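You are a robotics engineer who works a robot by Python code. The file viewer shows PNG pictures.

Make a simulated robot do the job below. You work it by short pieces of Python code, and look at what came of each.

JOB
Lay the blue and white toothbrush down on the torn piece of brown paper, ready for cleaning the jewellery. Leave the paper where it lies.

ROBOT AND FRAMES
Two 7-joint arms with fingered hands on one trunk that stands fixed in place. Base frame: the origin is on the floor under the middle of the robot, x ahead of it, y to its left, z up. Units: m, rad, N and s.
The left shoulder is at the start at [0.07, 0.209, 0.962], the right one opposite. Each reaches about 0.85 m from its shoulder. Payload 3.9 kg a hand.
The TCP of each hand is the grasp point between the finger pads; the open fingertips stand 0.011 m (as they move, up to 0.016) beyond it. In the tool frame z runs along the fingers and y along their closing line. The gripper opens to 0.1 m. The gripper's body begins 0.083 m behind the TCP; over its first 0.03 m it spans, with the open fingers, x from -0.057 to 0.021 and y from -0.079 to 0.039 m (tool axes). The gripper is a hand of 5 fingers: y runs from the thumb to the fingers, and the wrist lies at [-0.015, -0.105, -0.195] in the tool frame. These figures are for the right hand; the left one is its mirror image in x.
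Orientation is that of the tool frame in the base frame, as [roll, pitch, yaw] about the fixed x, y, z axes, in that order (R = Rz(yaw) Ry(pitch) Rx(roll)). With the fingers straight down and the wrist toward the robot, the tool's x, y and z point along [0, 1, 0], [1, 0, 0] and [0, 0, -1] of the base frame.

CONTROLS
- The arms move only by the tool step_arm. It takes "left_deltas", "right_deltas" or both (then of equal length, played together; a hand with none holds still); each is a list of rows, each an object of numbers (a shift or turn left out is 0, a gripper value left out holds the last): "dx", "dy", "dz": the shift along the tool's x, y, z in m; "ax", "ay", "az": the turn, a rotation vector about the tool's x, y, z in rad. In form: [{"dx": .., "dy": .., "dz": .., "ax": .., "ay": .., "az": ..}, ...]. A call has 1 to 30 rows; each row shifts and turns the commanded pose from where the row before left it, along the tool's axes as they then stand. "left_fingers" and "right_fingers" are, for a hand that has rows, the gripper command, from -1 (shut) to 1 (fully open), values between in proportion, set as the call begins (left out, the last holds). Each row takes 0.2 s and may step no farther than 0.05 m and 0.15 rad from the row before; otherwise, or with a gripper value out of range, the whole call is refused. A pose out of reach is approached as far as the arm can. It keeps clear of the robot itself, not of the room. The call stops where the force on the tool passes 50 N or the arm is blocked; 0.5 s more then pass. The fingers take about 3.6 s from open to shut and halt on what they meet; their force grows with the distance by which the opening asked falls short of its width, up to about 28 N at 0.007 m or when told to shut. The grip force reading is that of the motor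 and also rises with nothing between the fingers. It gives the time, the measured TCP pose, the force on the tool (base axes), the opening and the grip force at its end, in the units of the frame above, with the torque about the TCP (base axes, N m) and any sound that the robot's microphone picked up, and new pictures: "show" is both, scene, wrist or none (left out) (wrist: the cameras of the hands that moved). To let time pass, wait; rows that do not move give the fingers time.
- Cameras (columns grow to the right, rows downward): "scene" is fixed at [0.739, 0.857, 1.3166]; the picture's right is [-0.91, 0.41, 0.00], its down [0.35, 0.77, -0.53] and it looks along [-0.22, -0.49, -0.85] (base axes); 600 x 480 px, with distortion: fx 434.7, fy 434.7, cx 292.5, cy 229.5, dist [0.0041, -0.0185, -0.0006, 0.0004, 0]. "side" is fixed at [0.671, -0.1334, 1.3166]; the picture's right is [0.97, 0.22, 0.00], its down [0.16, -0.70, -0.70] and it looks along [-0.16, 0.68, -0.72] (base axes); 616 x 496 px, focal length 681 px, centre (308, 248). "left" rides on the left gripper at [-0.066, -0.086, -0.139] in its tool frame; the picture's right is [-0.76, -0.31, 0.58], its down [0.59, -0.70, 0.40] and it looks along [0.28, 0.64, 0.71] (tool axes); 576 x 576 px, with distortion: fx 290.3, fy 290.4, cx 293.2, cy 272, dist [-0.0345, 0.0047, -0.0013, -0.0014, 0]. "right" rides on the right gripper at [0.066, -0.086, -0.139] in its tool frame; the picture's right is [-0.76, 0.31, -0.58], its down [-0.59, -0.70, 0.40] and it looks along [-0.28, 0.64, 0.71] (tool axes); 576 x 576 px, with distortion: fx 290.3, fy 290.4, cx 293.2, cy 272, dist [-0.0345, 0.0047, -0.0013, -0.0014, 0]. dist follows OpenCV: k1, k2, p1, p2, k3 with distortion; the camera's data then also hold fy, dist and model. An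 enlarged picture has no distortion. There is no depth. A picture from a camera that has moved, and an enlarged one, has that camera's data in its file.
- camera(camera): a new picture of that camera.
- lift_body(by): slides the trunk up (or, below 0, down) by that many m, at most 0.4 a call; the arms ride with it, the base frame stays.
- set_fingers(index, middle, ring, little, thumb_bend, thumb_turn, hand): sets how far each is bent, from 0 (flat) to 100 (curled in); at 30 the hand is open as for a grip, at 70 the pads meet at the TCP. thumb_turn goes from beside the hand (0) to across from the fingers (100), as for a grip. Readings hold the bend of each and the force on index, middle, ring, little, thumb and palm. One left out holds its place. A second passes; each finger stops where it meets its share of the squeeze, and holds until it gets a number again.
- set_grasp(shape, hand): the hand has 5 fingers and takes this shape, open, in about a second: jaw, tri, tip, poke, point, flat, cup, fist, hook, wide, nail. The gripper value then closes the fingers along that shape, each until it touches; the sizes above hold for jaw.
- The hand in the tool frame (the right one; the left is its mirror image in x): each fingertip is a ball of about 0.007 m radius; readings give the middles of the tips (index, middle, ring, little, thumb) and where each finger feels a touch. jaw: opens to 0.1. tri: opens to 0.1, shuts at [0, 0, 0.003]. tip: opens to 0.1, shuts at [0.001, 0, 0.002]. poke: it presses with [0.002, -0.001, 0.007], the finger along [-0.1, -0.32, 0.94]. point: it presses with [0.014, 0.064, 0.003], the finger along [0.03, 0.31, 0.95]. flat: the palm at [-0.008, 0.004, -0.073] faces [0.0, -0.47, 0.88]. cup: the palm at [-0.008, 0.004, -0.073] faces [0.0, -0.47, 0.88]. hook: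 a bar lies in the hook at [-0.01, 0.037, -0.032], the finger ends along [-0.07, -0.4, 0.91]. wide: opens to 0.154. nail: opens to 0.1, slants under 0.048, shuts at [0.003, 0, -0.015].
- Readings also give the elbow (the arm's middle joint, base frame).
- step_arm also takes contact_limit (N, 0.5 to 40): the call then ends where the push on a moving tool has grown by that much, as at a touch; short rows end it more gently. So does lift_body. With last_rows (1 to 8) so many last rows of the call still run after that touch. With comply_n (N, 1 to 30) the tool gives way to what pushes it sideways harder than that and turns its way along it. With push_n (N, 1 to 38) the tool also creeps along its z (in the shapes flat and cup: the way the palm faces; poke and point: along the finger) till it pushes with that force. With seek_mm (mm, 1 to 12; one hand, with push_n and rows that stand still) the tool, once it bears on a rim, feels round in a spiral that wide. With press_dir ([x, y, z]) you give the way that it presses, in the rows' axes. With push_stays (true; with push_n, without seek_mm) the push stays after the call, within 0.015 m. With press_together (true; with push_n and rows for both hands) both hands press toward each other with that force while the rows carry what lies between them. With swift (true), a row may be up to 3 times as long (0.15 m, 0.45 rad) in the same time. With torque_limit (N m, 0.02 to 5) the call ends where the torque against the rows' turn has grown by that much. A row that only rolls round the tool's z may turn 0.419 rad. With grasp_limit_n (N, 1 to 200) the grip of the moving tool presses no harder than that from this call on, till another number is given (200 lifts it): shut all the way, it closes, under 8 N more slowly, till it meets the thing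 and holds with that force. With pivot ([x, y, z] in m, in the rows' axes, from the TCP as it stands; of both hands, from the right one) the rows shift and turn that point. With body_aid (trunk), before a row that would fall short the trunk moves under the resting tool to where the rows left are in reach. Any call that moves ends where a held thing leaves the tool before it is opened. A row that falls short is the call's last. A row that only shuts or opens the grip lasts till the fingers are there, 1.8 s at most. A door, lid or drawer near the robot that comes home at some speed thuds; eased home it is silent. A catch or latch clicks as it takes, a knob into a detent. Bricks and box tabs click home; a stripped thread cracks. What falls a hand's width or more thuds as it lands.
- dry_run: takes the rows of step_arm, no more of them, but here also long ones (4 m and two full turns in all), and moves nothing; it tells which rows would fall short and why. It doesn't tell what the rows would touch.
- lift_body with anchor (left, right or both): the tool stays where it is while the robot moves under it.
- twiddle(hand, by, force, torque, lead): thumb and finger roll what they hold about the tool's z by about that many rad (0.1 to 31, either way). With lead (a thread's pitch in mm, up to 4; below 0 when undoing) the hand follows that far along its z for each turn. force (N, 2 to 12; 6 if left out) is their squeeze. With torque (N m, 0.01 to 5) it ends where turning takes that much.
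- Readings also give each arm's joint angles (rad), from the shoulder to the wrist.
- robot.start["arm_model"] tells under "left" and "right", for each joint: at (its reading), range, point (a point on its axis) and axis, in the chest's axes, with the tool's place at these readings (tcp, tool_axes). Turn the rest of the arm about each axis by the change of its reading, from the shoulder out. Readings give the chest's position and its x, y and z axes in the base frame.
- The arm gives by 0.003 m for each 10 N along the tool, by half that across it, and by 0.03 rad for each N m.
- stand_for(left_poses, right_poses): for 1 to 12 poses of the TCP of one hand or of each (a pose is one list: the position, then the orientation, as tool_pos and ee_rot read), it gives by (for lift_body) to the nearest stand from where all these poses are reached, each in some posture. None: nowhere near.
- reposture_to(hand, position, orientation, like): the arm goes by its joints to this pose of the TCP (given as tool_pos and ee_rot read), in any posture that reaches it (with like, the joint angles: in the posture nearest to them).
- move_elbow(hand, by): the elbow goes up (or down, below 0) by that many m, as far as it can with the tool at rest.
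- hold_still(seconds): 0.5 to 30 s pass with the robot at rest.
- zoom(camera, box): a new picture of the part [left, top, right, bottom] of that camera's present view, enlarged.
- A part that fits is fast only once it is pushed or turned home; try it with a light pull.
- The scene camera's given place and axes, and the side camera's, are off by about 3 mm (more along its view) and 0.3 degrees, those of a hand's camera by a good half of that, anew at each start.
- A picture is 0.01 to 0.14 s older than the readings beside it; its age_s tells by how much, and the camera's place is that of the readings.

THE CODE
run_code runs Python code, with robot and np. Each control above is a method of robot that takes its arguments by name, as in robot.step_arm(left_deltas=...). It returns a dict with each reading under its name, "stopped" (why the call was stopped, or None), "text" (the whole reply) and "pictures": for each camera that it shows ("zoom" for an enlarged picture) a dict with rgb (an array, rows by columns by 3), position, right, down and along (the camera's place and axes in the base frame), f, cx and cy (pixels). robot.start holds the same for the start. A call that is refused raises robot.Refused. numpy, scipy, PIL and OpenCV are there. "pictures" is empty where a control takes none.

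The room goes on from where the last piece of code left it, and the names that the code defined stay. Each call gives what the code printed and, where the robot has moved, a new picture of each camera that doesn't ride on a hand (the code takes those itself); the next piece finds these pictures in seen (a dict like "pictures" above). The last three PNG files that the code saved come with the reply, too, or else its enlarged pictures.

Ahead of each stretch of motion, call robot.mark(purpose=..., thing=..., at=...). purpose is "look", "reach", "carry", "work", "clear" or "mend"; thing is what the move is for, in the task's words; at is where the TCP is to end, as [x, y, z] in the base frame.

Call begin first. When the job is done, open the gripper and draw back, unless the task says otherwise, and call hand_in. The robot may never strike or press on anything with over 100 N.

Request:
begin()

```text
The code runs in /workdir/runs/start0.
clock: 0.0
left_tool_pos: [0.3575, 0.4537, 0.7108]
left_ee_rot: [-3.141, 0.001, 1.57]
left_contact_force: [0.3, 0.9, 1.1]
left_wrist_torque: [-0.02, 0.03, -0.01]
left_gripper_width: 0.0995
left_grasp_force: 0.0
left_shape: jaw
left_bend: [30.0, 30.0, 30.0, 30.0, 30.0, 98.0]
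left_finger forces: [0.1, 0.0, 0.0, 0.1, 0.1, 0.0]
left_fingertips: [[-0.0067, 0.0549, -0.0003], [0.0117, 0.0575, 0.0041], [0.0281, 0.0576, 0.0008], [0.0433, 0.0544, -0.0211], [-0.0004, -0.0586, 0.0038]]
left_joint angles: [2.402, 0.063, -0.974, 2.26, -1.628, 1.159, 0.48]
left_elbow: [0.2739, 0.2517, 1.1607]
right_tool_pos: [0.2994, 0.001, 0.6625]
right_ee_rot: [-3.141, 0.001, 1.568]
right_contact_force: [-0.4, 0.0, -0.3]
right_wrist_torque: [0.02, 0.02, -0.02]
right_gripper_width: 0.0999
right_grasp_force: 0.1
right_shape: jaw
right_bend: [30.0, 30.0, 30.0, 30.0, 30.0, 98.0]
right_finger forces: [0.1, 0.0, 0.0, 0.0, 0.0, 0.0]
right_fingertips: [[0.0066, 0.0552, 0.0004], [-0.0108, 0.057, 0.0041], [-0.0283, 0.0578, -0.0002], [-0.044, 0.0533, -0.0205], [0.0002, -0.058, 0.0027]]
right_joint angles: [2.068, 0.131, 0.925, 2.51, 0.464, 1.583, -1.1]
right_elbow: [0.3311, -0.2233, 1.0842]
trunk travel left (down, up): [-0.604, 0.236]
chest position: [0.0002, -0.0001, 0.9628]
chest axes: [[1.0, 0.0, 0.0], [0.0, 1.0, 0.0], [0.0, 0.0, 1.0]]
at 0 s; pictures: scene, side
```

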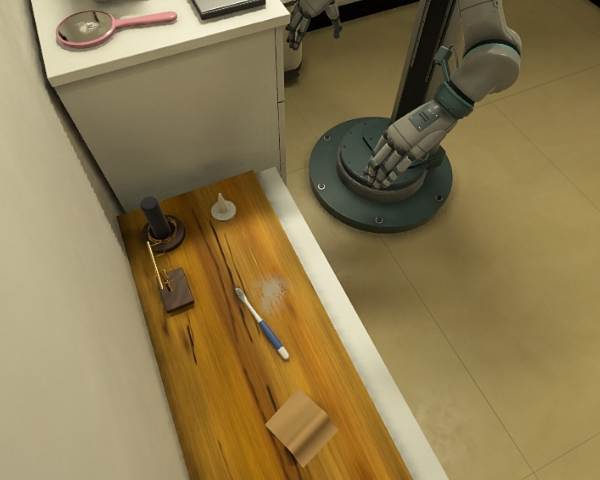

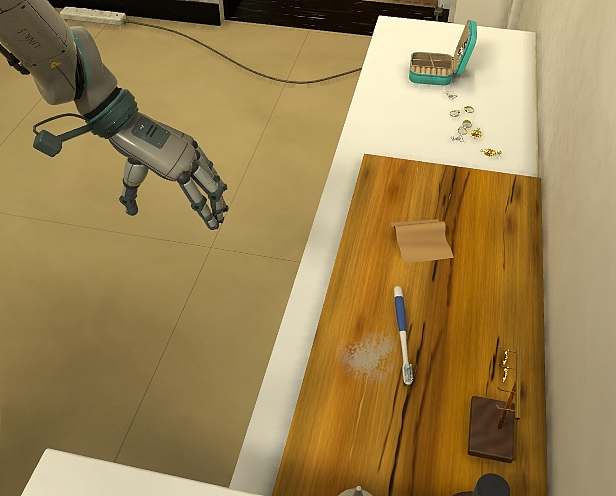

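```python
from PIL import Image
print(robot.start.keys())
for k,v in robot.start['pictures'].items():
    print(k,{a:b for a,b in v.items() if a!='rgb'})
z1=robot.zoom(camera='scene',box=[215,275,315,375])
z2=robot.zoom(camera='side',box=[345,275,465,395])
for z in (z1,z2):
    print({a:(b if a!='rgb' else b.shape) for a,b in z['pictures']['zoom'].items()})
Image.fromarray(z1['pictures']['zoom']['rgb']).save('z1.png')
Image.fromarray(z2['pictures']['zoom']['rgb']).save('z2.png')
print(robot.start['arm_model'])
```

```text
dict_keys(['stopped', 'text', 'clock', 'left_tool_pos', 'left_ee_rot', 'left_contact_force', 'left_wrist_torque', 'left_gripper_width', 'left_grasp_force', 'left_shape', 'left_bend', 'left_finger forces', 'left_fingertips', 'left_joint angles', 'left_elbow', 'right_tool_pos', 'right_ee_rot', 'right_contact_force', 'right_wrist_torque', 'right_gripper_width', 'right_grasp_force', 'right_shape', 'right_bend', 'right_finger forces', 'right_fingertips', 'right_joint angles', 'right_elbow', 'trunk travel left (down, up)', 'chest position', 'chest axes', 'pictures', 'arm_model'])
scene {'position': array([0.739 , 0.857 , 1.3166]), 'right': array([-0.9117,  0.411 ,  0.    ]), 'down': array([ 0.3476,  0.7712, -0.5333]), 'along': array([-0.2192, -0.4862, -0.8459]), 'f': 434.7, 'cx': 292.5, 'cy': 229.5, 'fy': 434.7, 'dist': array([ 0.0041, -0.0185, -0.0006,  0.0004,  0.    ]), 'model': 'radial', 'age_s': 0.12}
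right {'position': array([0.2151, 0.0673, 0.8024]), 'right': array([ 0.3044, -0.7568,  0.5784]), 'down': array([-0.7064, -0.5867, -0.3961]), 'along': array([ 0.639 , -0.288 , -0.7132]), 'f': 290.3, 'cx': 293.2, 'cy': 272.0, 'fy': 290.4, 'dist': array([-0.0345,  0.0047, -0.0013, -0.0014,  0.    ]), 'model': 'radial', 'age_s': 0.127}
left {'position': array([0.2725, 0.3881, 0.8487]), 'right': array([-0.3087, -0.7561, -0.5771]), 'down': array([-0.701 ,  0.5909, -0.3991]), 'along': array([ 0.6428,  0.2814, -0.7125]), 'f': 290.3, 'cx': 293.2, 'cy': 272.0, 'fy': 290.4, 'dist': array([-0.0345,  0.0047, -0.0013, -0.0014,  0.    ]), 'model': 'radial', 'age_s': 0.122}
side {'position': array([ 0.671 , -0.1334,  1.3166]), 'right': array([0.9747, 0.2237, 0.    ]), 'down': array([ 0.1605, -0.6993, -0.6966]), 'along': array([-0.1558,  0.6789, -0.7175]), 'f': 681.4, 'cx': 308.0, 'cy': 248.0, 'age_s': 0.139}
{'position': array([0.739 , 0.857 , 1.3166]), 'right': array([-0.9117,  0.411 ,  0.    ]), 'down': array([ 0.3476,  0.7712, -0.5333]), 'along': array([-0.2192, -0.4862, -0.8459]), 'f': 2079.1, 'cx': 431.5, 'cy': -217.5, 'age_s': 0.12, 'rgb': (479, 600, 3)}
{'position': array([ 0.671 , -0.1334,  1.3166]), 'right': array([0.9747, 0.2237, 0.    ]), 'down': array([ 0.1605, -0.6993, -0.6966]), 'along': array([-0.1558,  0.6789, -0.7175]), 'f': 2816.3, 'cx': -92.9, 'cy': -111.6, 'age_s': 0.139, 'rgb': (496, 616, 3)}
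{'left': {'at': [2.40227, 0.06248, -0.97407, 2.26055, -1.62787, 1.15977, 0.47927], 'range': [[-1.15192, 2.96706], [-0.40143, 2.56563], [-2.56563, 2.56563], [0.03491, 2.51327], [-2.86234, 2.86234], [-2.86234, 2.86234], [-3.00197, 3.00197]], 'point': [[0.07, 0.1395, 0.0], [0.07, 0.2087, 0.0], [0.1281, 0.2141, 0.0638], [0.275, 0.2512, 0.2001], [0.2831, 0.3326, 0.1239], [0.2523, 0.4694, -0.0573], [0.2854, 0.4693, -0.1012]], 'axis': [[0.0, -1.0, 0.0], [-0.739, 0.0, 0.6738], [-0.6724, -0.0625, -0.7375], [-0.6349, 0.5609, 0.5313], [0.1344, -0.5971, 0.7909], [-0.6219, -0.7667, 0.1592], [-0.6018, 0.0016, 0.7987]], 'slides': [False, False, False, False, False, False, False], 'tcp': [0.3575, 0.4541, -0.2522], 'tool_axes': [[0.0026, 1.0, -0.0001], [1.0, -0.0026, -0.0001], [-0.0001, -0.0001, -1.0]]}, 'right': {'at': [2.06787, 0.13073, 0.92433, 2.50996, 0.46443, 1.58371, -1.09921], 'range': [[-1.15192, 2.96706], [-0.40143, 2.56563], [-2.56563, 2.56563], [0.03491, 2.51327], [-2.86234, 2.86234], [-2.86234, 2.86234], [-3.00197, 3.00197]], 'point': [[0.07, -0.1395, 0.0], [0.07, -0.2087, 0.0], [0.1453, -0.22, 0.0409], [0.3323, -0.2228, 0.122], [0.305, -0.1444, 0.0471], [0.195, -0.0133, -0.1052], [0.2281, -0.0135, -0.1492]], 'axis': [[0.0, -1.0, 0.0], [0.4769, 0.0, -0.879], [0.8715, -0.1303, 0.4728], [-0.3117, 0.5972, 0.7391], [-0.4798, 0.5724, -0.6649], [-0.3167, -0.394, -0.8628], [0.6015, -0.0036, -0.7989]], 'slides': [False, False, False, False, False, False, False], 'tcp': [0.3002, 0.001, -0.3002], 'tool_axes': [[0.0035, 1.0, -0.0019], [1.0, -0.0035, -0.0004], [-0.0004, -0.0019, -1.0]]}}
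at 0 s; pictures: z1.png, z2.png
```

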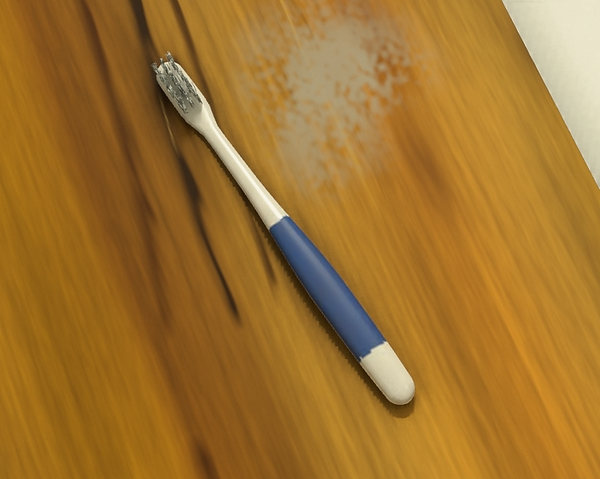

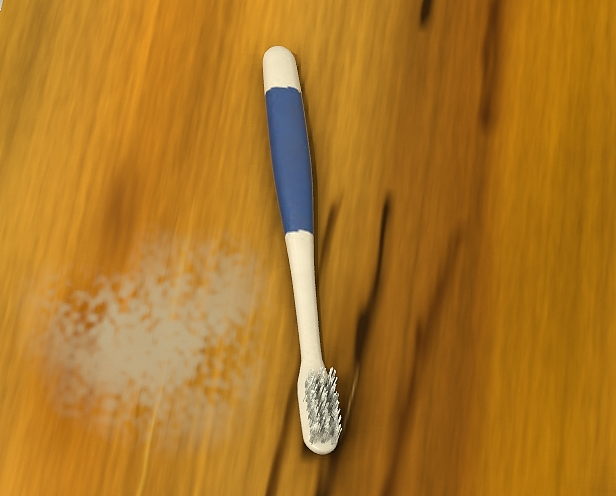

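```python
z3=robot.zoom(camera='scene',box=[252,380,352,480])
z4=robot.zoom(camera='side',box=[372,195,472,285])
Image.fromarray(z3['pictures']['zoom']['rgb']).save('z3.png')
Image.fromarray(z4['pictures']['zoom']['rgb']).save('z4.png')
Image.fromarray(robot.start['pictures']['left']['rgb']).save('l.png')
import cv2
def ray(c,u,v):
    if 'dist' in c and c.get('dist') is not None:
        K=np.array([[c['f'],0,c['cx']],[0,c.get('fy',c['f']),c['cy']],[0,0,1.]])
        x,y=cv2.undistortPoints(np.array([[[u,v]]],float),K,np.array(c['dist']))[0,0]
    else:
        x=(u-c['cx'])/c['f'];y=(v-c['cy'])/c['f']
    d=x*np.array(c['right'])+y*np.array(c['down'])+np.array(c['along'])
    return np.array(c['position']),d/np.linalg.norm(d)
def tri(*rs):
    A=np.zeros((3,3));b=np.zeros(3)
    for o,d in rs:
        M=np.eye(3)-np.outer(d,d);A+=M;b+=M@o
    p=np.linalg.solve(A,b)
    return p,[np.linalg.norm(np.cross(p-o,d)) for o,d in rs]
def onz(r,z):
    o,d=r;return o+d*(z-o[2])/d[2]
def proj(c,p):
    q=np.array(p)-c['position'];x=q@c['right']/(q@c['along']);y=q@c['down']/(q@c['along'])
    if c.get('dist') is not None:
        k1,k2,p1,p2,k3=c['dist'];r2=x*x+y*y;s=1+k1*r2+k2*r2*r2+k3*r2**3
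        x,y=x*s+2*p1*x*y+p2*(r2+2*x*x),y*s+p1*(r2+2*y*y)+2*p2*x*y
    return np.array([c['cx']+c['f']*x,c['cy']+c.get('fy',c['f'])*y])
Z1,Z2,Z3,Z4=[z['pictures']['zoom'] for z in (z1,z2,z3,z4)]
np.set_printoptions(precision=4,suppress=True)
for n,a,b in [('butt',(403,397),(277,52)),('blue end',(373,351),(283,88)),('blue neck',(279,221),(299,232)),('head',(163,66),(322,448))]:
    print(n,tri(ray(Z1,*a),ray(Z2,*b)))
```

```text
butt (array([0.6496, 0.6293, 0.4508]), [np.float64(0.0003081162966370379), np.float64(0.0003081162966371656)])
blue end (array([0.6541, 0.6076, 0.4547]), [np.float64(0.0007533480301291358), np.float64(0.0007533480301293494)])
blue neck (array([0.6691, 0.5385, 0.4537]), [np.float64(0.0012596443104340893), np.float64(0.001259644310434283)])
head (array([0.6895, 0.4471, 0.4495]), [np.float64(0.0014909374060923639), np.float64(0.0014909374060922468)])
at 0 s; pictures: z3.png, z4.png, l.png
```

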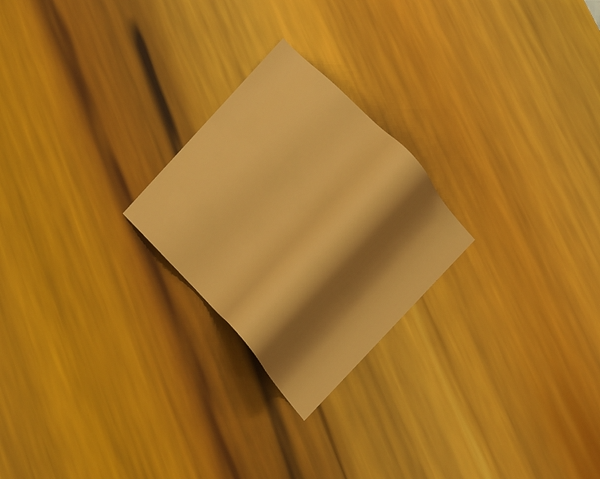

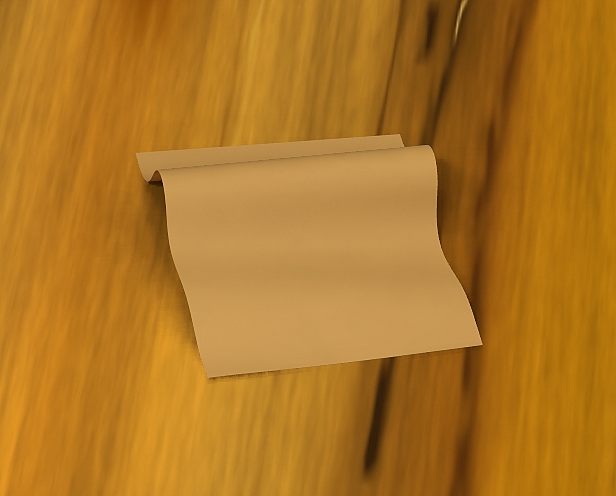

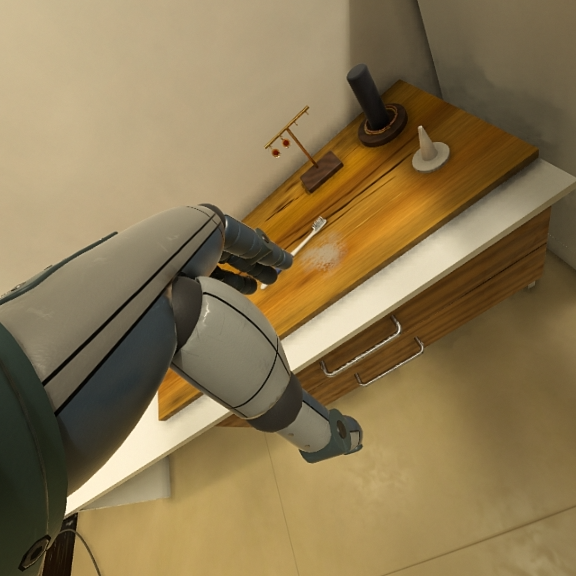

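```python
P={}
for n,a,b in [('NL',(283,39),(208,377)),('NR',(123,213),(483,344)),('FR',(304,420),(400,134)),('FL',(475,239),(136,153))]:
    P[n],e=tri(ray(Z3,*a),ray(Z4,*b));print(n,P[n],np.array(e))
S=robot.start['pictures']['scene'];D=robot.start['pictures']['side'];L=robot.start['pictures']['left']
# edges profile: intersect with vertical planes
def onplane(r,p0,n):
    o,d=r;return o+d*((p0-o)@n)/(d@n)
def prof(c,pts,a,b):
    u=b-a;u[2]=0;u/=np.linalg.norm(u);n=np.cross(u,[0,0,1])
    for p in pts:
        q=onplane(ray(c,*p),a,n);print(p,q,round((q-a)@u,4))
print('right edge side');prof(Z4,[(483,344),(473,312),(460,283),(447,262),(439,240),(437,215),(438,185),(436,160),(430,146)],P['NR'],P['FR'])
print('left edge side');prof(Z4,[(208,377),(197,340),(187,297),(176,268),(169,245),(166,215),(163,185),(158,170),(152,176),(147,181),(141,170)],P['NL'],P['FL'])
print('board corner',tri(ray(S,253,171),ray(L,538,150)),tri(ray(S,118,216),ray(L,401,80)))
Image.fromarray(Z4['rgb']).resize((1232,992),Image.LANCZOS).save('z4b.png')
Image.fromarray(Z3['rgb']).resize((1200,958),Image.LANCZOS).save('z3b.png')
z5=robot.zoom(camera='left',box=[245,200,345,300])
Z5=z5['pictures']['zoom']
Image.fromarray(Z5['rgb']).save('z5.png')
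```

```text
NL [0.6523 0.6907 0.4468] [0.0008 0.0008]
NR [0.7358 0.724  0.4472] [0.0009 0.0009]
FR [0.7013 0.8165 0.4465] [0.0005 0.0005]
FL [0.6157 0.7881 0.446 ] [0.0008 0.0008]
right edge side
(483, 344) [0.7365 0.7221 0.4491] -0.0021
(473, 312) [0.7322 0.7338 0.4509] 0.0104
(460, 283) [0.7271 0.7473 0.4496] 0.0248
(447, 262) [0.7225 0.7598 0.4458] 0.0382
(439, 240) [0.719  0.769  0.4461] 0.048
(437, 215) [0.7171 0.7743 0.4521] 0.0536
(438, 185) [0.7157 0.7781 0.4619] 0.0577
(436, 160) [0.7137 0.7833 0.4679] 0.0633
(430, 146) [0.7112 0.79   0.4675] 0.0704
left edge side
(208, 377) [0.6532 0.6884 0.449 ] -0.0024
(197, 340) [0.6478 0.7029 0.4498] 0.013
(187, 297) [0.6423 0.7175 0.4535] 0.0286
(176, 268) [0.637  0.7314 0.4517] 0.0435
(169, 245) [0.6334 0.741  0.452 ] 0.0538
(166, 215) [0.6309 0.7477 0.4587] 0.061
(163, 185) [0.6284 0.7544 0.4654] 0.0681
(158, 170) [0.6258 0.7612 0.4652] 0.0754
(152, 176) [0.6239 0.7665 0.4571] 0.081
(147, 181) [0.6222 0.7709 0.4503] 0.0857
(141, 170) [0.6194 0.7784 0.4477] 0.0937
board corner (array([0.5329, 0.1468, 0.4449]), [np.float64(0.003021036928338883), np.float64(0.0030210369283388537)]) (array([0.8829, 0.1428, 0.4418]), [np.float64(0.0016587909109950709), np.float64(0.0016587909109951286)])
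at 0 s; pictures: z4b.png, z3b.png, z5.png
```

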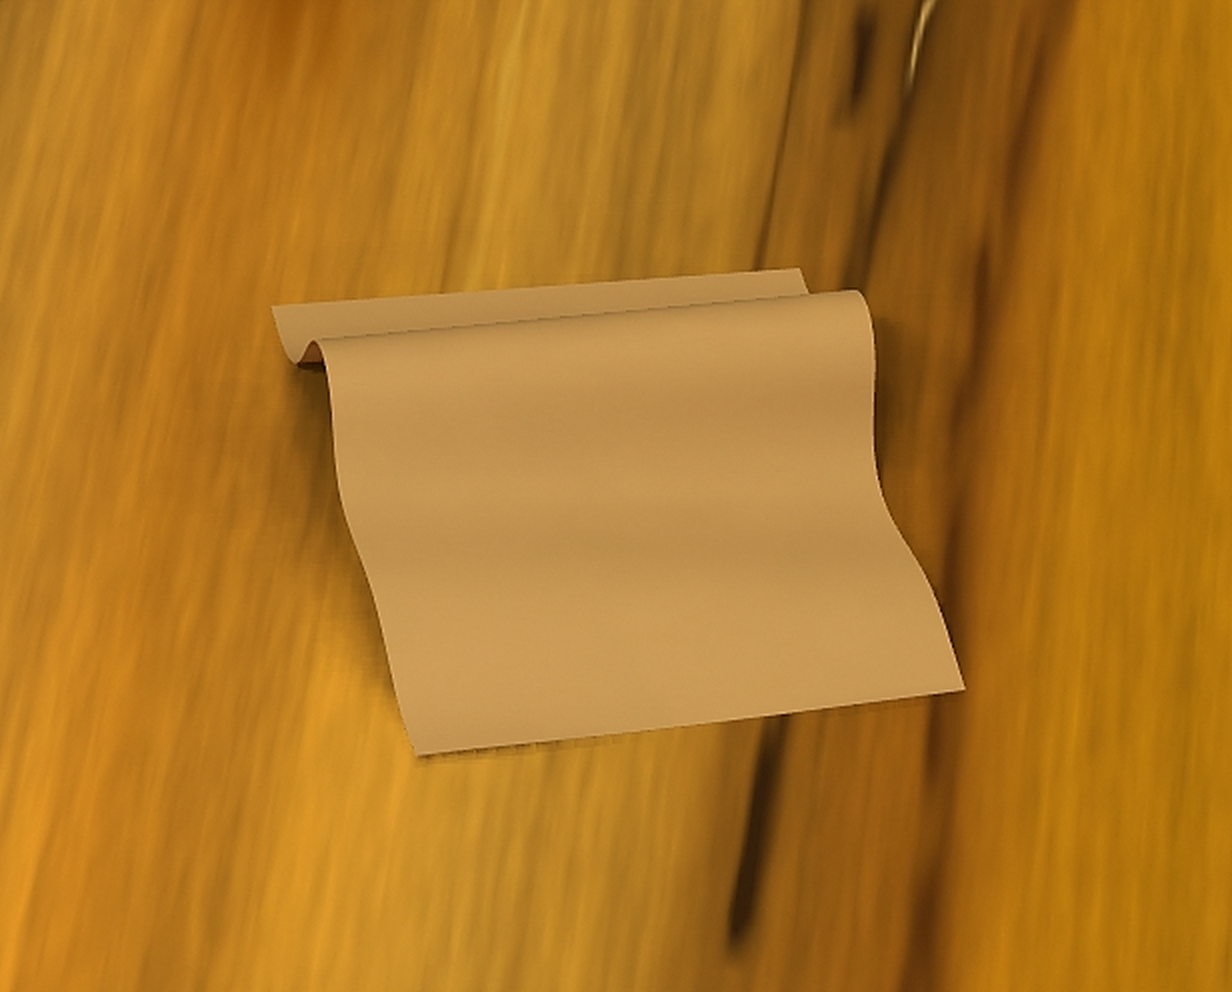

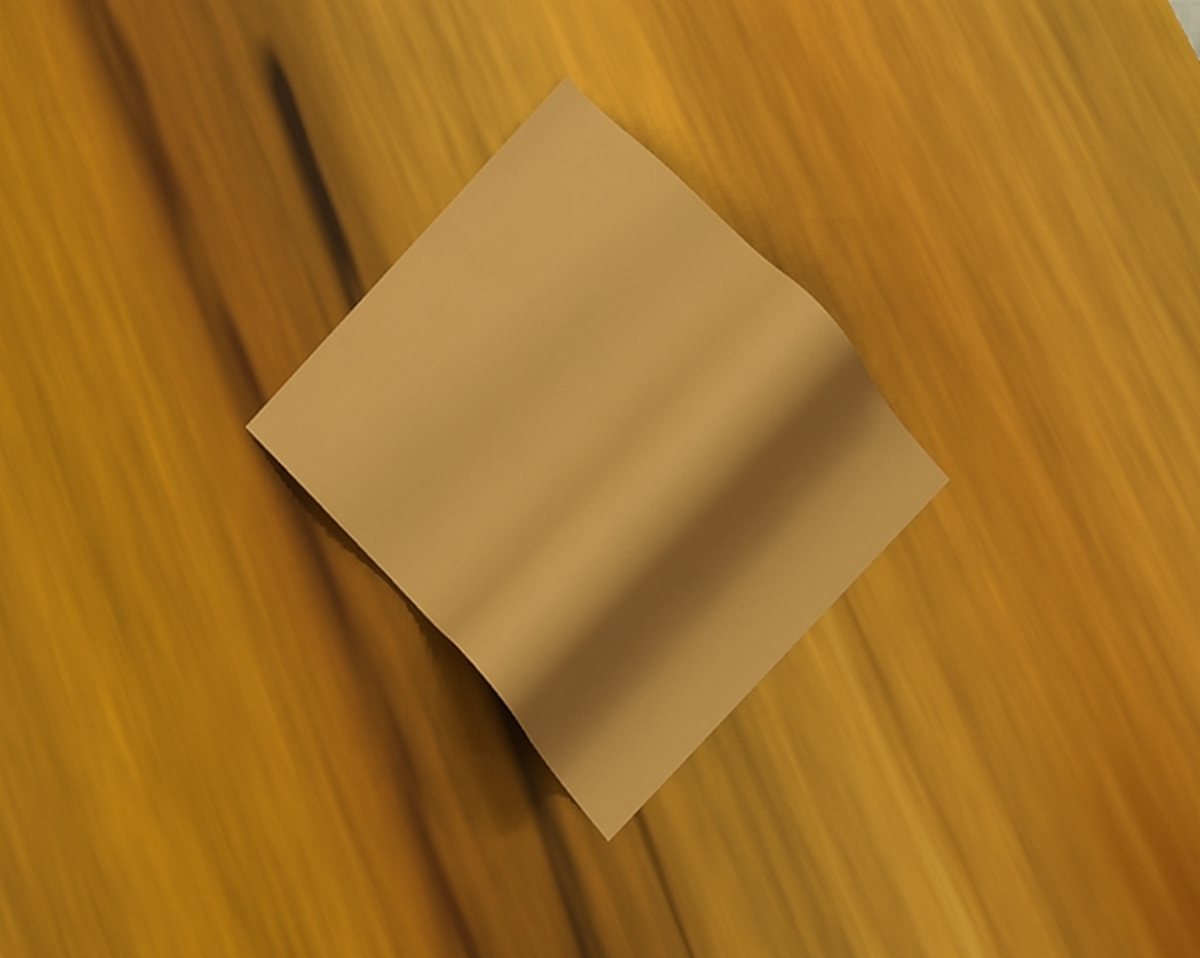

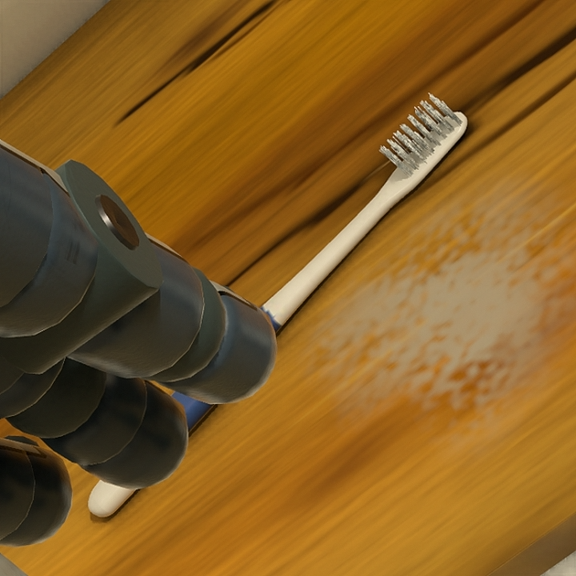

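```python
from scipy.spatial.transform import Rotation as Rot
za=robot.zoom(camera='scene',box=[240,305,310,365]);ZA=za['pictures']['zoom']
zb=robot.zoom(camera='side',box=[365,280,435,340]);ZB=zb['pictures']['zoom']
Image.fromarray(ZA['rgb']).resize((1200,2*ZA['rgb'].shape[0]),Image.LANCZOS).save('za.png')
Image.fromarray(ZB['rgb']).resize((1232,2*ZB['rgb'].shape[0]),Image.LANCZOS).save('zb.png')
Image.fromarray(robot.start['pictures']['right']['rgb']).save('r.png')
print(ZA['f'],ZB['f'])
def Rtool(phi,rho=0,lam=0):
    # phi: heading of tool x (head->butt); rho: roll about tool x (wrist lower); lam: pitch, + = butt end lower
    phi,rho,lam=np.radians([phi,rho,lam])
    x=np.array([np.cos(phi),np.sin(phi),0]);z=np.array([0,0,-1.]);y=np.cross(z,x)
    R=np.c_[x,y,z]
    return R@Rot.from_rotvec([0,-lam,0]).as_matrix()@Rot.from_rotvec([-rho,0,0]).as_matrix()
def pose(p,R): return list(map(float,p))+list(map(float,Rot.from_matrix(R).as_euler('xyz')))
W=np.array([0.015,-0.105,-0.195]);SH=np.array([0.07,0.2087])
for phi,rho,G in [(160,20,(0.62,0.743,0.46)),(160,25,(0.62,0.743,0.46)),(160,15,(0.62,0.743,0.46)),(160,10,(0.62,0.743,0.46)),(160,30,(0.62,0.743,0.46)),(170,25,(0.62,0.74,0.46)),(170,30,(0.62,0.74,0.46)),(180,30,(0.62,0.73,0.46)),(102.4,0,(0.655,0.6,0.455))]:
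    R=Rtool(phi,rho);w=np.array(G)+R@W
    r=robot.stand_for(left_poses=[pose(G,R)])
    print(phi,rho,w,round(np.linalg.norm(w[:2]-SH),4),r['text'])
```

```text
3465.2 5632.7
160 20 [0.5493 0.5927 0.6073] 0.6142 by: None
160 25 [0.5452 0.5813 0.5924] 0.6038 by: None
160 15 [0.554  0.6054 0.6212] 0.6258 by: None
160 10 [0.559  0.6191 0.6338] 0.6384 by: None
160 30 [0.5415 0.5711 0.5764] 0.5946 by: -0.4
170 25 [0.5744 0.5677 0.5924] 0.6191 by: None
170 30 [0.5725 0.557  0.5764] 0.6114 by: None
180 30 [0.605  0.5416 0.5764] 0.6301 by: None
102.4 0 [0.5492 0.5921 0.65  ] 0.6137 by: None
at 0 s; pictures: scene, side, za.png, zb.png, r.png
```

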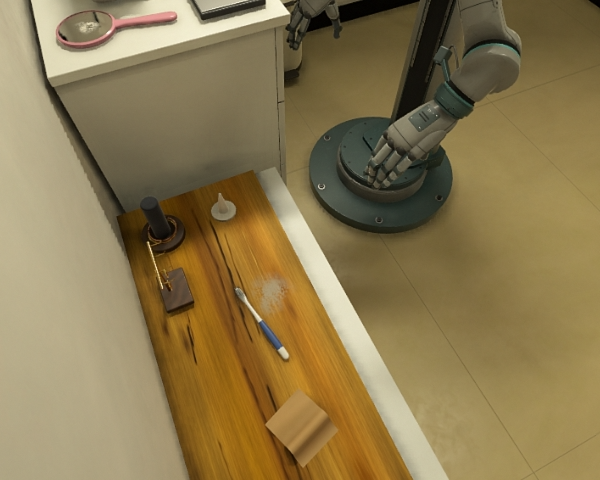

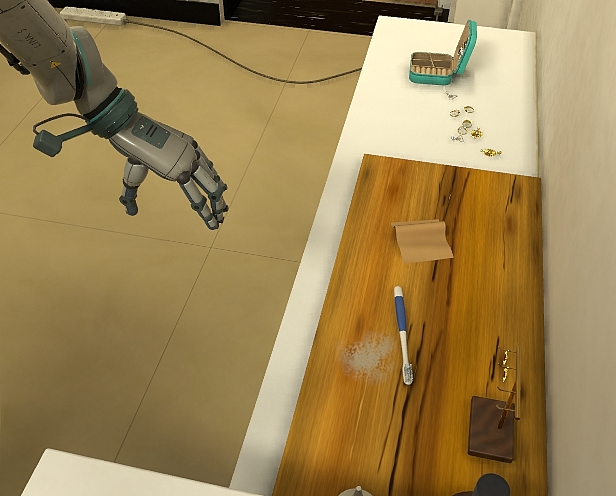

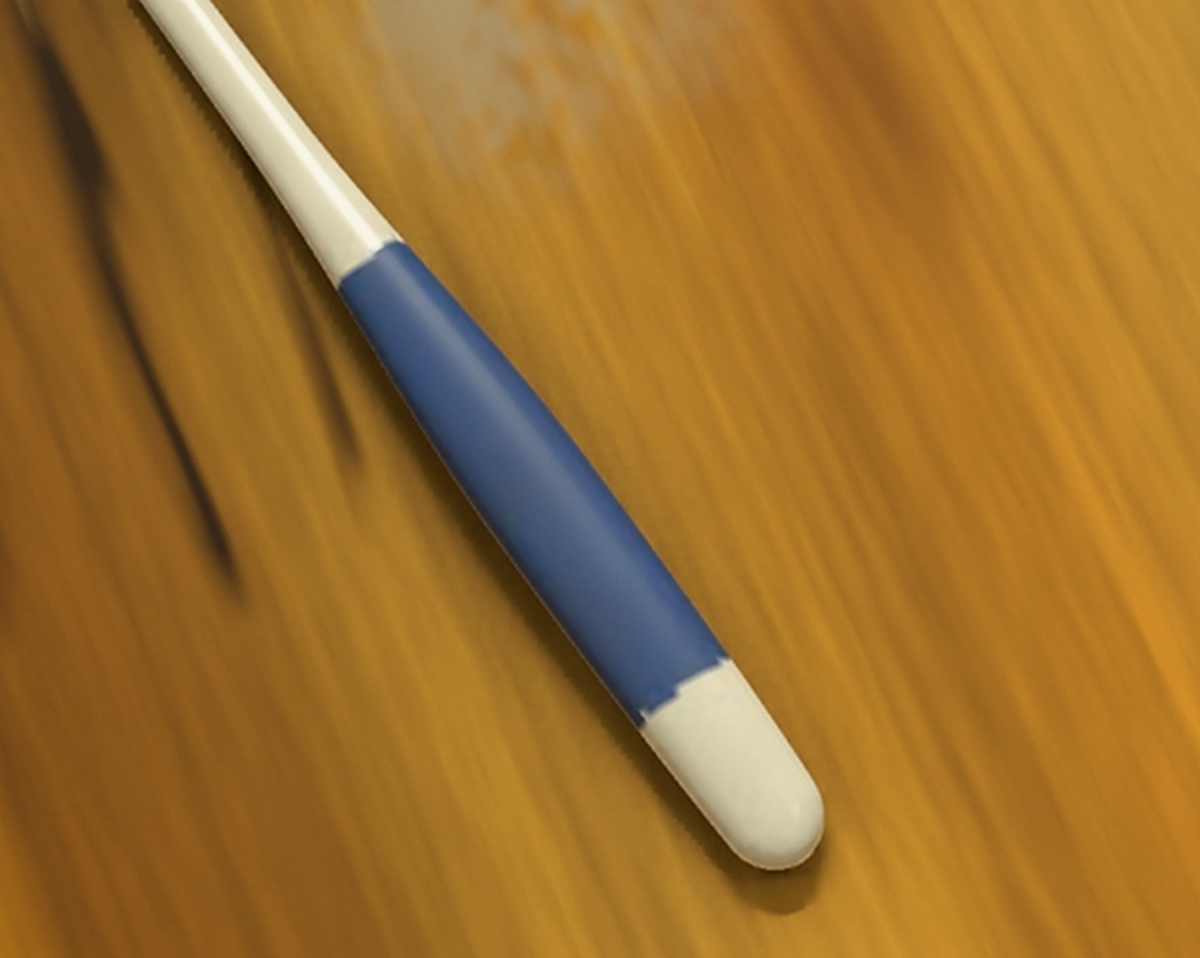

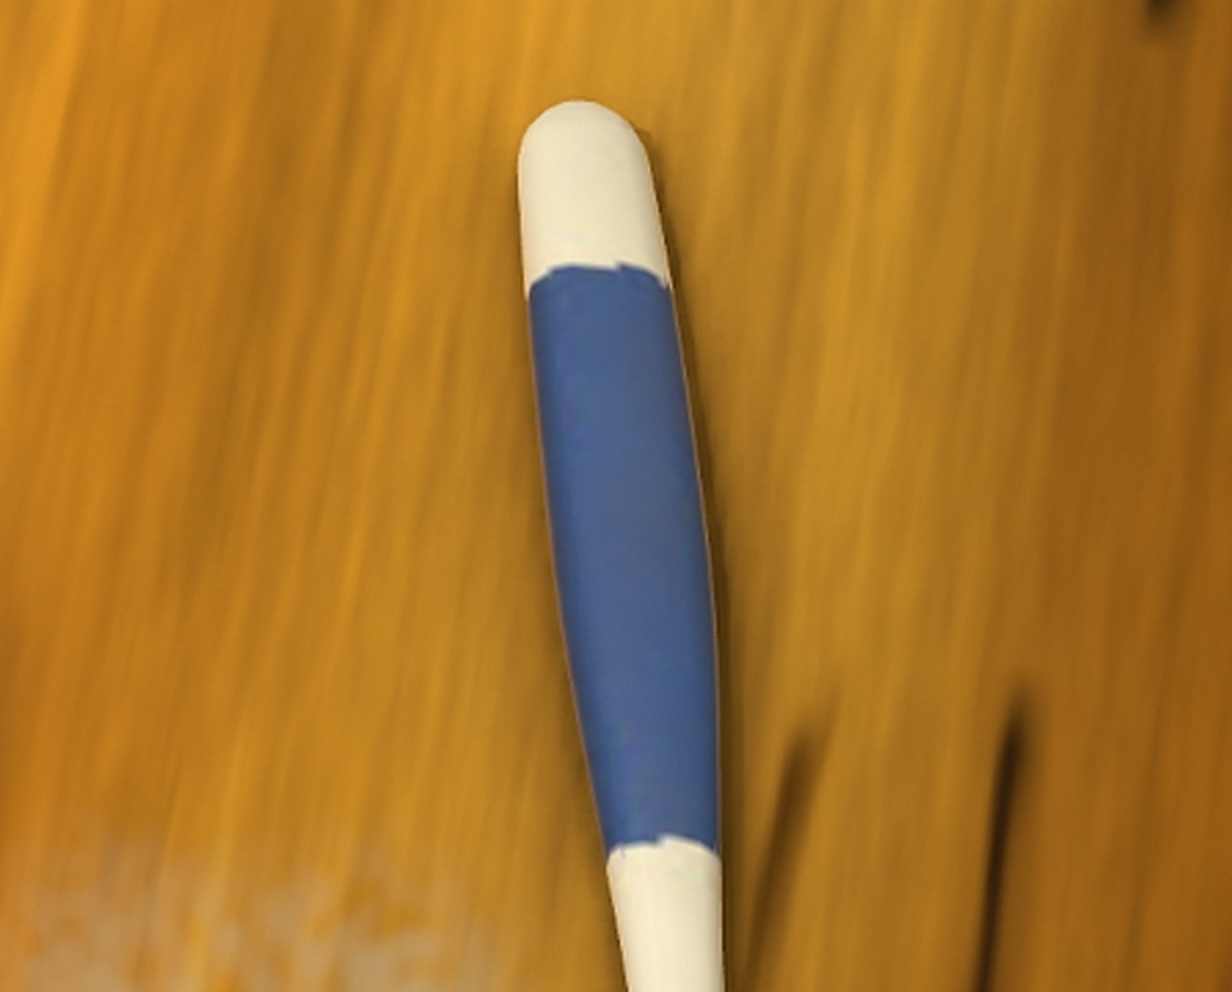

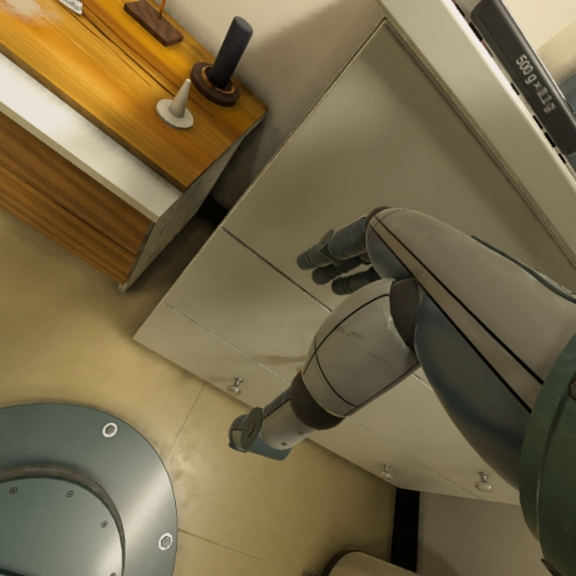

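```python
p0=np.array(robot.start['left_tool_pos']);R0=Rot.from_euler('xyz',robot.start['left_ee_rot']).as_matrix()
def rows_from(p,R,poses):
    out=[]
    for q,Q in poses:
        d=R.T@(np.array(q)-p);a=Rot.from_matrix(R.T@Q).as_rotvec()
        out.append(dict(dx=float(d[0]),dy=float(d[1]),dz=float(d[2]),ax=float(a[0]),ay=float(a[1]),az=float(a[2])))
        p,R=np.array(q),Q
    return out
for phi,rho,G in [(160,30,(0.62,0.743,0.46)),(160,25,(0.62,0.743,0.46)),(160,20,(0.62,0.743,0.46)),(160,15,(0.62,0.743,0.46)),(160,10,(0.62,0.743,0.46)),(170,30,(0.62,0.74,0.46)),(102.4,0,(0.655,0.6,0.455)),(102.4,0,(0.66,0.58,0.455)),(102.4,0,(0.664,0.56,0.455))]:
    R=Rtool(phi,rho);G=np.array(G);w=G+R@W
    G2=G+[0,0,0.9628-w[2]]
    r=robot.dry_run(left_deltas=rows_from(p0,R0,[(G2,R)]))
    print(phi,rho,round(np.linalg.norm(w[:2]-SH),4),r['text'])
am=robot.start['arm_model']['left']
def fk(q):
    R=np.eye(3);t=np.zeros(3);pts=[]
    for i in range(7):
        a=np.array(am['axis'][i]);a=a/np.linalg.norm(a);p=np.array(am['point'][i])
        pts.append(R@p+t)
        Ri=Rot.from_rotvec(a*(q[i]-am['at'][i])).as_matrix()
        t=R@(p-Ri@p)+t;R=R@Ri
    return R@np.array(am['tcp'])+t,R@np.array(am['tool_axes']).T,np.array(pts)
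for e in [0.035,0.1,0.2,0.3,0.4,0.5,0.6,0.7,0.8,0.9,1.0]:
    q=np.array(am['at']);q[3]=e;_,_,pts=fk(q);print(e,np.linalg.norm(pts[5]-pts[1]))
```

```text
160 30 0.5946 every row is in reach
left fingertips at the last pose, as now bent (base frame): [[0.642, 0.785, 0.873], [0.628, 0.795, 0.871], [0.611, 0.8, 0.875], [0.593, 0.792, 0.891], [0.604, 0.697, 0.814]]
160 25 0.6038 every row is in reach
left fingertips at the last pose, as now bent (base frame): [[0.643, 0.788, 0.853], [0.628, 0.797, 0.85], [0.612, 0.802, 0.854], [0.594, 0.795, 0.872], [0.603, 0.695, 0.803]]
160 20 0.6142 every row is in reach
left fingertips at the last pose, as now bent (base frame): [[0.644, 0.789, 0.834], [0.629, 0.798, 0.831], [0.613, 0.804, 0.835], [0.595, 0.799, 0.853], [0.602, 0.693, 0.792]]
160 15 0.6258 left hand would fall short: row 1 (row 1: joint 7 at its end (1 is at the shoulder); short by 0.028 m and 0.087 rad; another posture of the arm reaches the last pose; with body_aid the robot looks for a place from which the rows are in reach)
left fingertips at the last pose, as now bent (base frame): [[0.644, 0.791, 0.815], [0.629, 0.799, 0.812], [0.613, 0.805, 0.816], [0.596, 0.801, 0.835], [0.601, 0.691, 0.783]]
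160 10 0.6384 left hand would fall short: row 1 (row 1: joint 7 at its end (1 is at the shoulder); short by 0.03 m and 0.087 rad; no clear posture reaches the last pose from here; it does with the tool turned by [0.227, -0.471, -0.07] rad about the base axes; with body_aid the robot looks for a place from which the rows are in reach)
left fingertips at the last pose, as now bent (base frame): [[0.645, 0.792, 0.798], [0.63, 0.8, 0.794], [0.614, 0.806, 0.799], [0.597, 0.804, 0.819], [0.601, 0.69, 0.775]]
170 30 0.6114 every row is in reach
left fingertips at the last pose, as now bent (base frame): [[0.635, 0.786, 0.873], [0.619, 0.792, 0.871], [0.602, 0.794, 0.875], [0.584, 0.783, 0.891], [0.612, 0.692, 0.814]]
102.4 0 0.6137 every row is in reach
left fingertips at the last pose, as now bent (base frame): [[0.71, 0.606, 0.767], [0.709, 0.623, 0.763], [0.706, 0.64, 0.767], [0.699, 0.653, 0.788], [0.599, 0.588, 0.764]]
102.4 0 0.6054 every row is in reach
left fingertips at the last pose, as now bent (base frame): [[0.715, 0.586, 0.767], [0.714, 0.603, 0.763], [0.711, 0.62, 0.767], [0.704, 0.633, 0.788], [0.604, 0.567, 0.764]]
102.4 0 0.5969 every row is in reach
left fingertips at the last pose, as now bent (base frame): [[0.719, 0.566, 0.767], [0.718, 0.583, 0.763], [0.715, 0.6, 0.767], [0.708, 0.613, 0.788], [0.608, 0.547, 0.764]]
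0.035 0.6259209985888421
0.1 0.6271683529298526
0.2 0.6278014721608733
0.3 0.6268748235476466
0.4 0.6243907650849483
0.5 0.6203556190600292
0.6 0.6147796594048359
0.7 0.6076770913493669
0.8 0.599066023731931
0.9 0.5889684344982496
1.0 0.5774101301420465
at 0 s; pictures: scene, side
```

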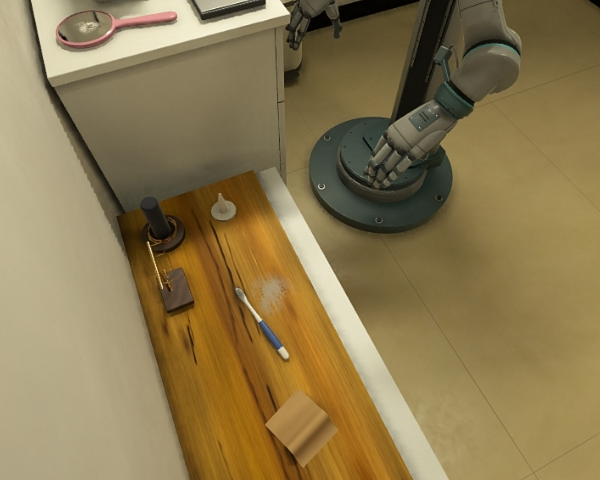

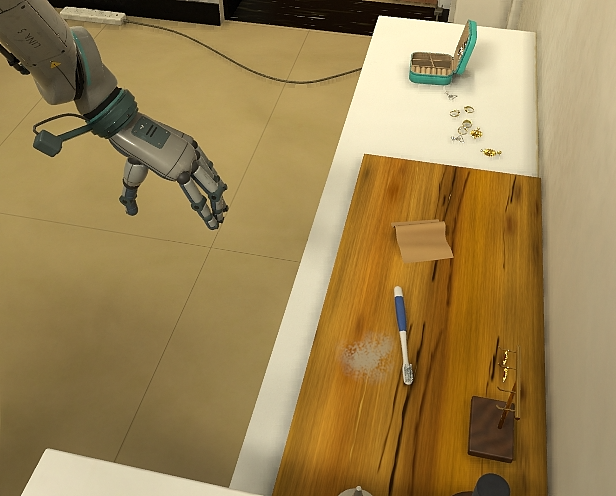

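```python
Rr=robot.start['pictures']['right']
print('base rim',onz(ray(S,309,165),0.02),onz(ray(S,380,233),0.0))
print('cabinet foot',onz(ray(Rr,134,338),0),onz(ray(Rr,395,487),0),'bin',onz(ray(Rr,360,552),0.25))
print('cabinet top corner',tri(ray(S,290,14),ray(D,47,449)))
print('table corner',tri(ray(S,275,167),ray(Rr,155,218)))
print('board corners',tri(ray(S,253,171),ray(Rr,182,184),ray(L,538,150)))
# brush centre line on z=0.4505
zc=0.4505
for n,c,pts in [('scene',ZA,[(800/2,862/2),(686/2,694/2),(527/2,472/2),(372/2,264/2),(176/2,0)]),('side',ZB,[(578/2,101/2),(600/2,295/2),(632/2,560/2),(664/2,860/2)]),('scene head',Z1,[(161,62)]),('side head',Z2,[(323,454)])]:
    print(n,[onz(ray(c,*p),zc).round(4).tolist() for p in pts])
print('butt',tri(ray(Z5,97,512),ray(Z1,403,399),ray(Z2,277,50)))
print('head',tri(ray(Z5,463,117),ray(Z1,163,66),ray(Z2,322,450)))
eu=(P['NR']-P['NL']+P['FR']-P['FL']);eu[2]=0;eu/=np.linalg.norm(eu);ev=np.cross([0,0,1],eu)
print(eu,ev,np.mean(list(P.values()),0))
X=P['NL']+0.031*eu+0.07*ev
def dirv(a): return np.array([np.cos(np.radians(a)),np.sin(np.radians(a)),0])
for by in (0.363,):
  up=np.array([0,0,by])
  for phi,rho in [(130,29),(130,31),(130,33),(135,31)]:
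    G=X-0.017*dirv(phi);G[2]=0.47
    Rp=Rtool(phi,rho,-10);T=G-Rp@[0,0,0.006]
    w=T+Rp@W
    Rg=Rtool(102.4);g=np.array([0.6645,0.5615,0.458])
    seq=[(p0+up,R0),(g+up+[0,0,0.05],Rg),(g+up,Rg),(g+up+[0,0,0.04],Rg),(T+up+[0,0,0.03],Rp),(T+up,Rp)]
    r=robot.dry_run(left_deltas=rows_from(p0,R0,seq))
    print(by,phi,rho,w,round(np.linalg.norm(w-[0.07,0.2087,0.9628-by]),4),r['text'])
```

```text
base rim [ 0.2227 -0.1322  0.02  ] [ 0.1198  0.2418 -0.    ]
cabinet foot [0.4346 0.0645 0.    ] [ 0.4259 -0.9356  0.    ] bin [ 0.2183 -0.5339  0.25  ]
cabinet top corner (array([0.3983, 0.0841, 0.7992]), [np.float64(0.002279250234988277), np.float64(0.0022792502349880716)])
table corner (array([0.4707, 0.1443, 0.4253]), [np.float64(0.0019086036944425408), np.float64(0.0019086036944425447)])
board corners (array([0.5336, 0.1473, 0.4467]), [np.float64(0.0039058327523310036), np.float64(0.002345355445328067), np.float64(0.002536549717209677)])
scene [[0.6483, 0.632, 0.4505], [0.6529, 0.6069, 0.4505], [0.6601, 0.5722, 0.4505], [0.6677, 0.5382, 0.4505], [0.6778, 0.4935, 0.4505]]
side [[0.6498, 0.6328, 0.4505], [0.6554, 0.6078, 0.4505], [0.6629, 0.5749, 0.4505], [0.6707, 0.5391, 0.4505]]
scene head [[0.6882, 0.4455, 0.4505]]
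side head [[0.6916, 0.4439, 0.4505]]
butt (array([0.6499, 0.6281, 0.4492]), [np.float64(0.0037740343663099215), np.float64(0.0015484442685794618), np.float64(0.002669721730019418)])
head (array([0.6894, 0.4442, 0.4481]), [np.float64(0.003993104318971694), np.float64(0.002666257278447799), np.float64(0.002906513180221148)])
[0.9392 0.3433 0.    ] [-0.3433  0.9392  0.    ] [0.6763 0.7548 0.4466]
0.363 130 29 [0.5278 0.6271 0.5956] 0.6202 every row is in reach
left fingertips at the last pose, as now bent (base frame): [[0.711, 0.774, 0.863], [0.703, 0.789, 0.863], [0.692, 0.801, 0.87], [0.673, 0.801, 0.889], [0.626, 0.724, 0.807]]
0.363 130 31 [0.5238 0.6252 0.589 ] 0.6161 every row is in reach
left fingertips at the last pose, as now bent (base frame): [[0.71, 0.773, 0.865], [0.702, 0.789, 0.865], [0.691, 0.8, 0.872], [0.672, 0.8, 0.89], [0.626, 0.724, 0.806]]
0.363 130 33 [0.52   0.6236 0.5823] 0.6123 every row is in reach
left fingertips at the last pose, as now bent (base frame): [[0.709, 0.772, 0.866], [0.701, 0.788, 0.867], [0.69, 0.799, 0.873], [0.671, 0.799, 0.891], [0.627, 0.725, 0.804]]
0.363 135 31 [0.5367 0.6141 0.589 ] 0.6183 every row is in reach
left fingertips at the last pose, as now bent (base frame): [[0.709, 0.777, 0.865], [0.7, 0.792, 0.865], [0.688, 0.803, 0.872], [0.669, 0.801, 0.89], [0.63, 0.722, 0.806]]
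at 0 s; pictures: scene, side
```

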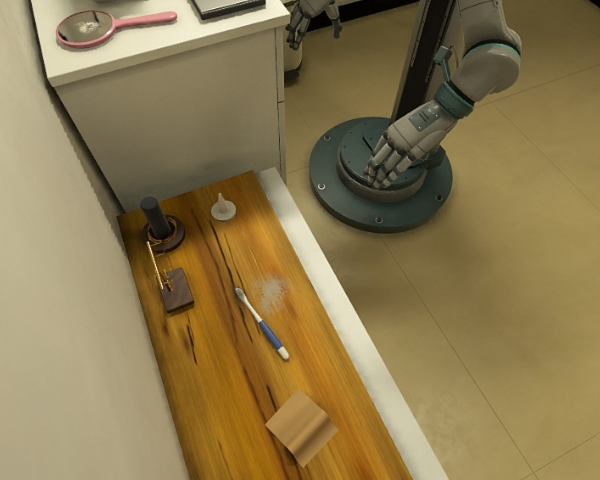

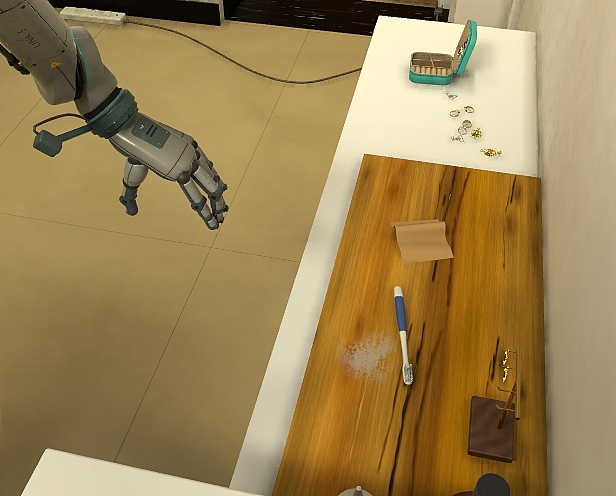

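```python
ex=np.array([1.,0,0])
for p in [(236,385),(387,472),(483,482)]:
    print('knob',onplane(ray(Rr,*p),np.array([0.395,0,0]),ex))
print('top edge side',[onz(ray(D,*p),0.80) for p in [(47,449),(17,495)]])
print('top edge scene',[onz(ray(S,*p),0.80) for p in [(290,14),(281,0)]])
print('elbows',proj(D,robot.start['left_elbow']),proj(S,robot.start['left_elbow']),proj(S,robot.start['right_elbow']))
a=robot.zoom(camera='scene',box=[230,0,380,120]);b=robot.zoom(camera='side',box=[0,0,300,240]);c=robot.zoom(camera='right',box=[110,200,330,420])
ZC,ZD,ZE=[k['pictures']['zoom'] for k in (a,b,c)]
for n,k in zip('cde',(ZC,ZD,ZE)): Image.fromarray(k['rgb']).save('z%s.png'%n)
```

```text
knob [ 0.395  -0.1522  0.2162]
knob [ 0.395  -0.6411  0.2066]
knob [ 0.395  -0.6404  0.4502]
top edge side [array([0.4013, 0.0832, 0.8   ]), array([0.3973, 0.0423, 0.8   ])]
top edge scene [array([0.3962, 0.0838, 0.8   ]), array([0.3927, 0.0297, 0.8   ])]
elbows [-163.166  -103.4253] [ 434.1762 -211.023 ] [ 254.7037 -219.0325]
at 0 s; pictures: zc.png, zd.png, ze.png
```

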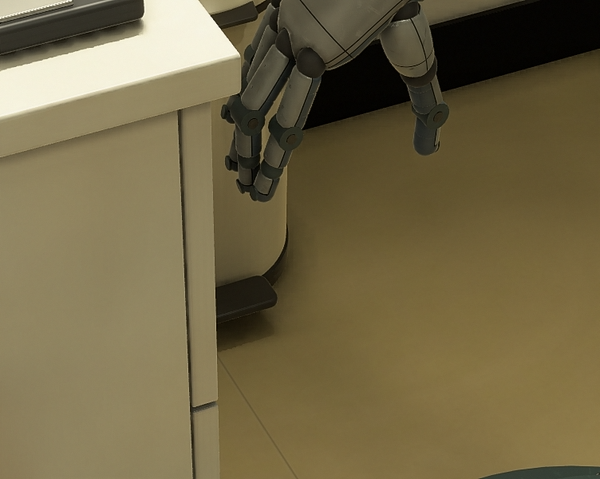

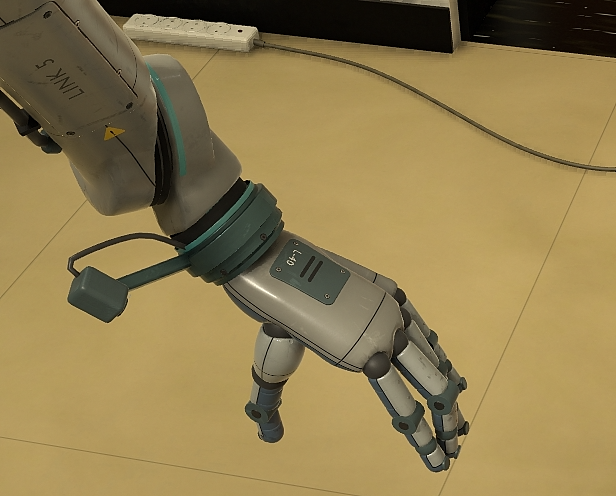

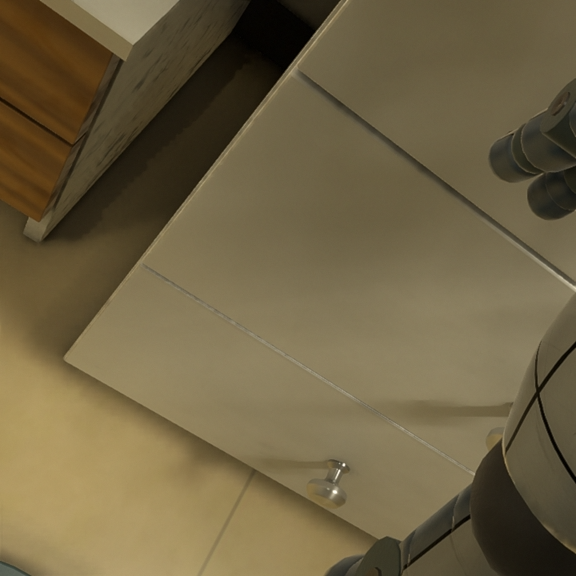

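```python
def show(r,keys=('stopped','clock','left_tool_pos','left_ee_rot','left_contact_force','left_gripper_width','left_grasp_force','left_bend','left_finger forces','left_fingertips','left_joint angles','left_elbow','chest position')):
    for k in keys: print(k,r.get(k))
robot.mark(purpose='reach',thing='blue and white toothbrush',at=[0.6645,0.5615,0.458])
r=robot.move_elbow(hand='right',by=0.06)
print(r['stopped'],r['right_elbow'],r['right_tool_pos'])
if r['right_elbow'][0]<0.31:
    r=robot.lift_body(by=-0.363,anchor='left')
print(r['text'])
```

```text
None [0.2973, -0.1678, 1.1392] [0.2993, 0.0012, 0.6626]
clock: 4.9
left_tool_pos: [0.3583, 0.4543, 0.7104]
left_ee_rot: [-3.141, 0.001, 1.57]
left_contact_force: [-0.3, -0.3, 0.3]
left_wrist_torque: [-0.02, 0.01, -0.03]
left_gripper_width: 0.0995
left_grasp_force: 0.0
left_shape: jaw
left_bend: [30.0, 30.0, 30.0, 30.0, 30.0, 98.0]
left_finger forces: [0.0, 0.0, 0.0, 0.1, 0.0, 0.0]
left_fingertips: [[-0.0067, 0.0549, -0.0003], [0.0117, 0.0575, 0.0041], [0.0281, 0.0576, 0.0008], [0.0433, 0.0544, -0.0211], [-0.0004, -0.0586, 0.0038]]
left_joint angles: [2.719, -0.328, -1.304, 2.082, -2.396, 1.515, 1.066]
left_elbow: [0.1927, 0.1426, 0.9707]
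left hand out of reach, approached as far as the arm can: row 1
right_tool_pos: [0.3003, 0.0015, 0.4166]
right_ee_rot: [-3.141, 0.001, 1.568]
right_contact_force: [0.0, -0.2, -0.9]
right_wrist_torque: [0.02, -0.01, -0.05]
right_gripper_width: 0.0999
right_grasp_force: 0.1
right_shape: jaw
right_bend: [30.0, 30.0, 30.0, 30.0, 30.0, 98.0]
right_finger forces: [0.1, 0.1, 0.0, 0.1, 0.0, 0.1]
right_fingertips: [[0.0066, 0.0552, 0.0004], [-0.0108, 0.057, 0.0041], [-0.0283, 0.0578, -0.0002], [-0.044, 0.0533, -0.0205], [0.0002, -0.058, 0.0027]]
right_joint angles: [2.309, -0.061, 0.874, 2.51, 0.663, 1.299, -0.833]
right_elbow: [0.2966, -0.1678, 0.8959]
trunk travel left (down, up): [-0.359, 0.481]
chest position: [-0.0003, -0.0005, 0.7177]
chest axes: [[1.0, 0.0, 0.0], [0.0, 1.0, -0.0001], [0.0, 0.0001, 1.0]]
at 5 s; pictures: scene, side
```

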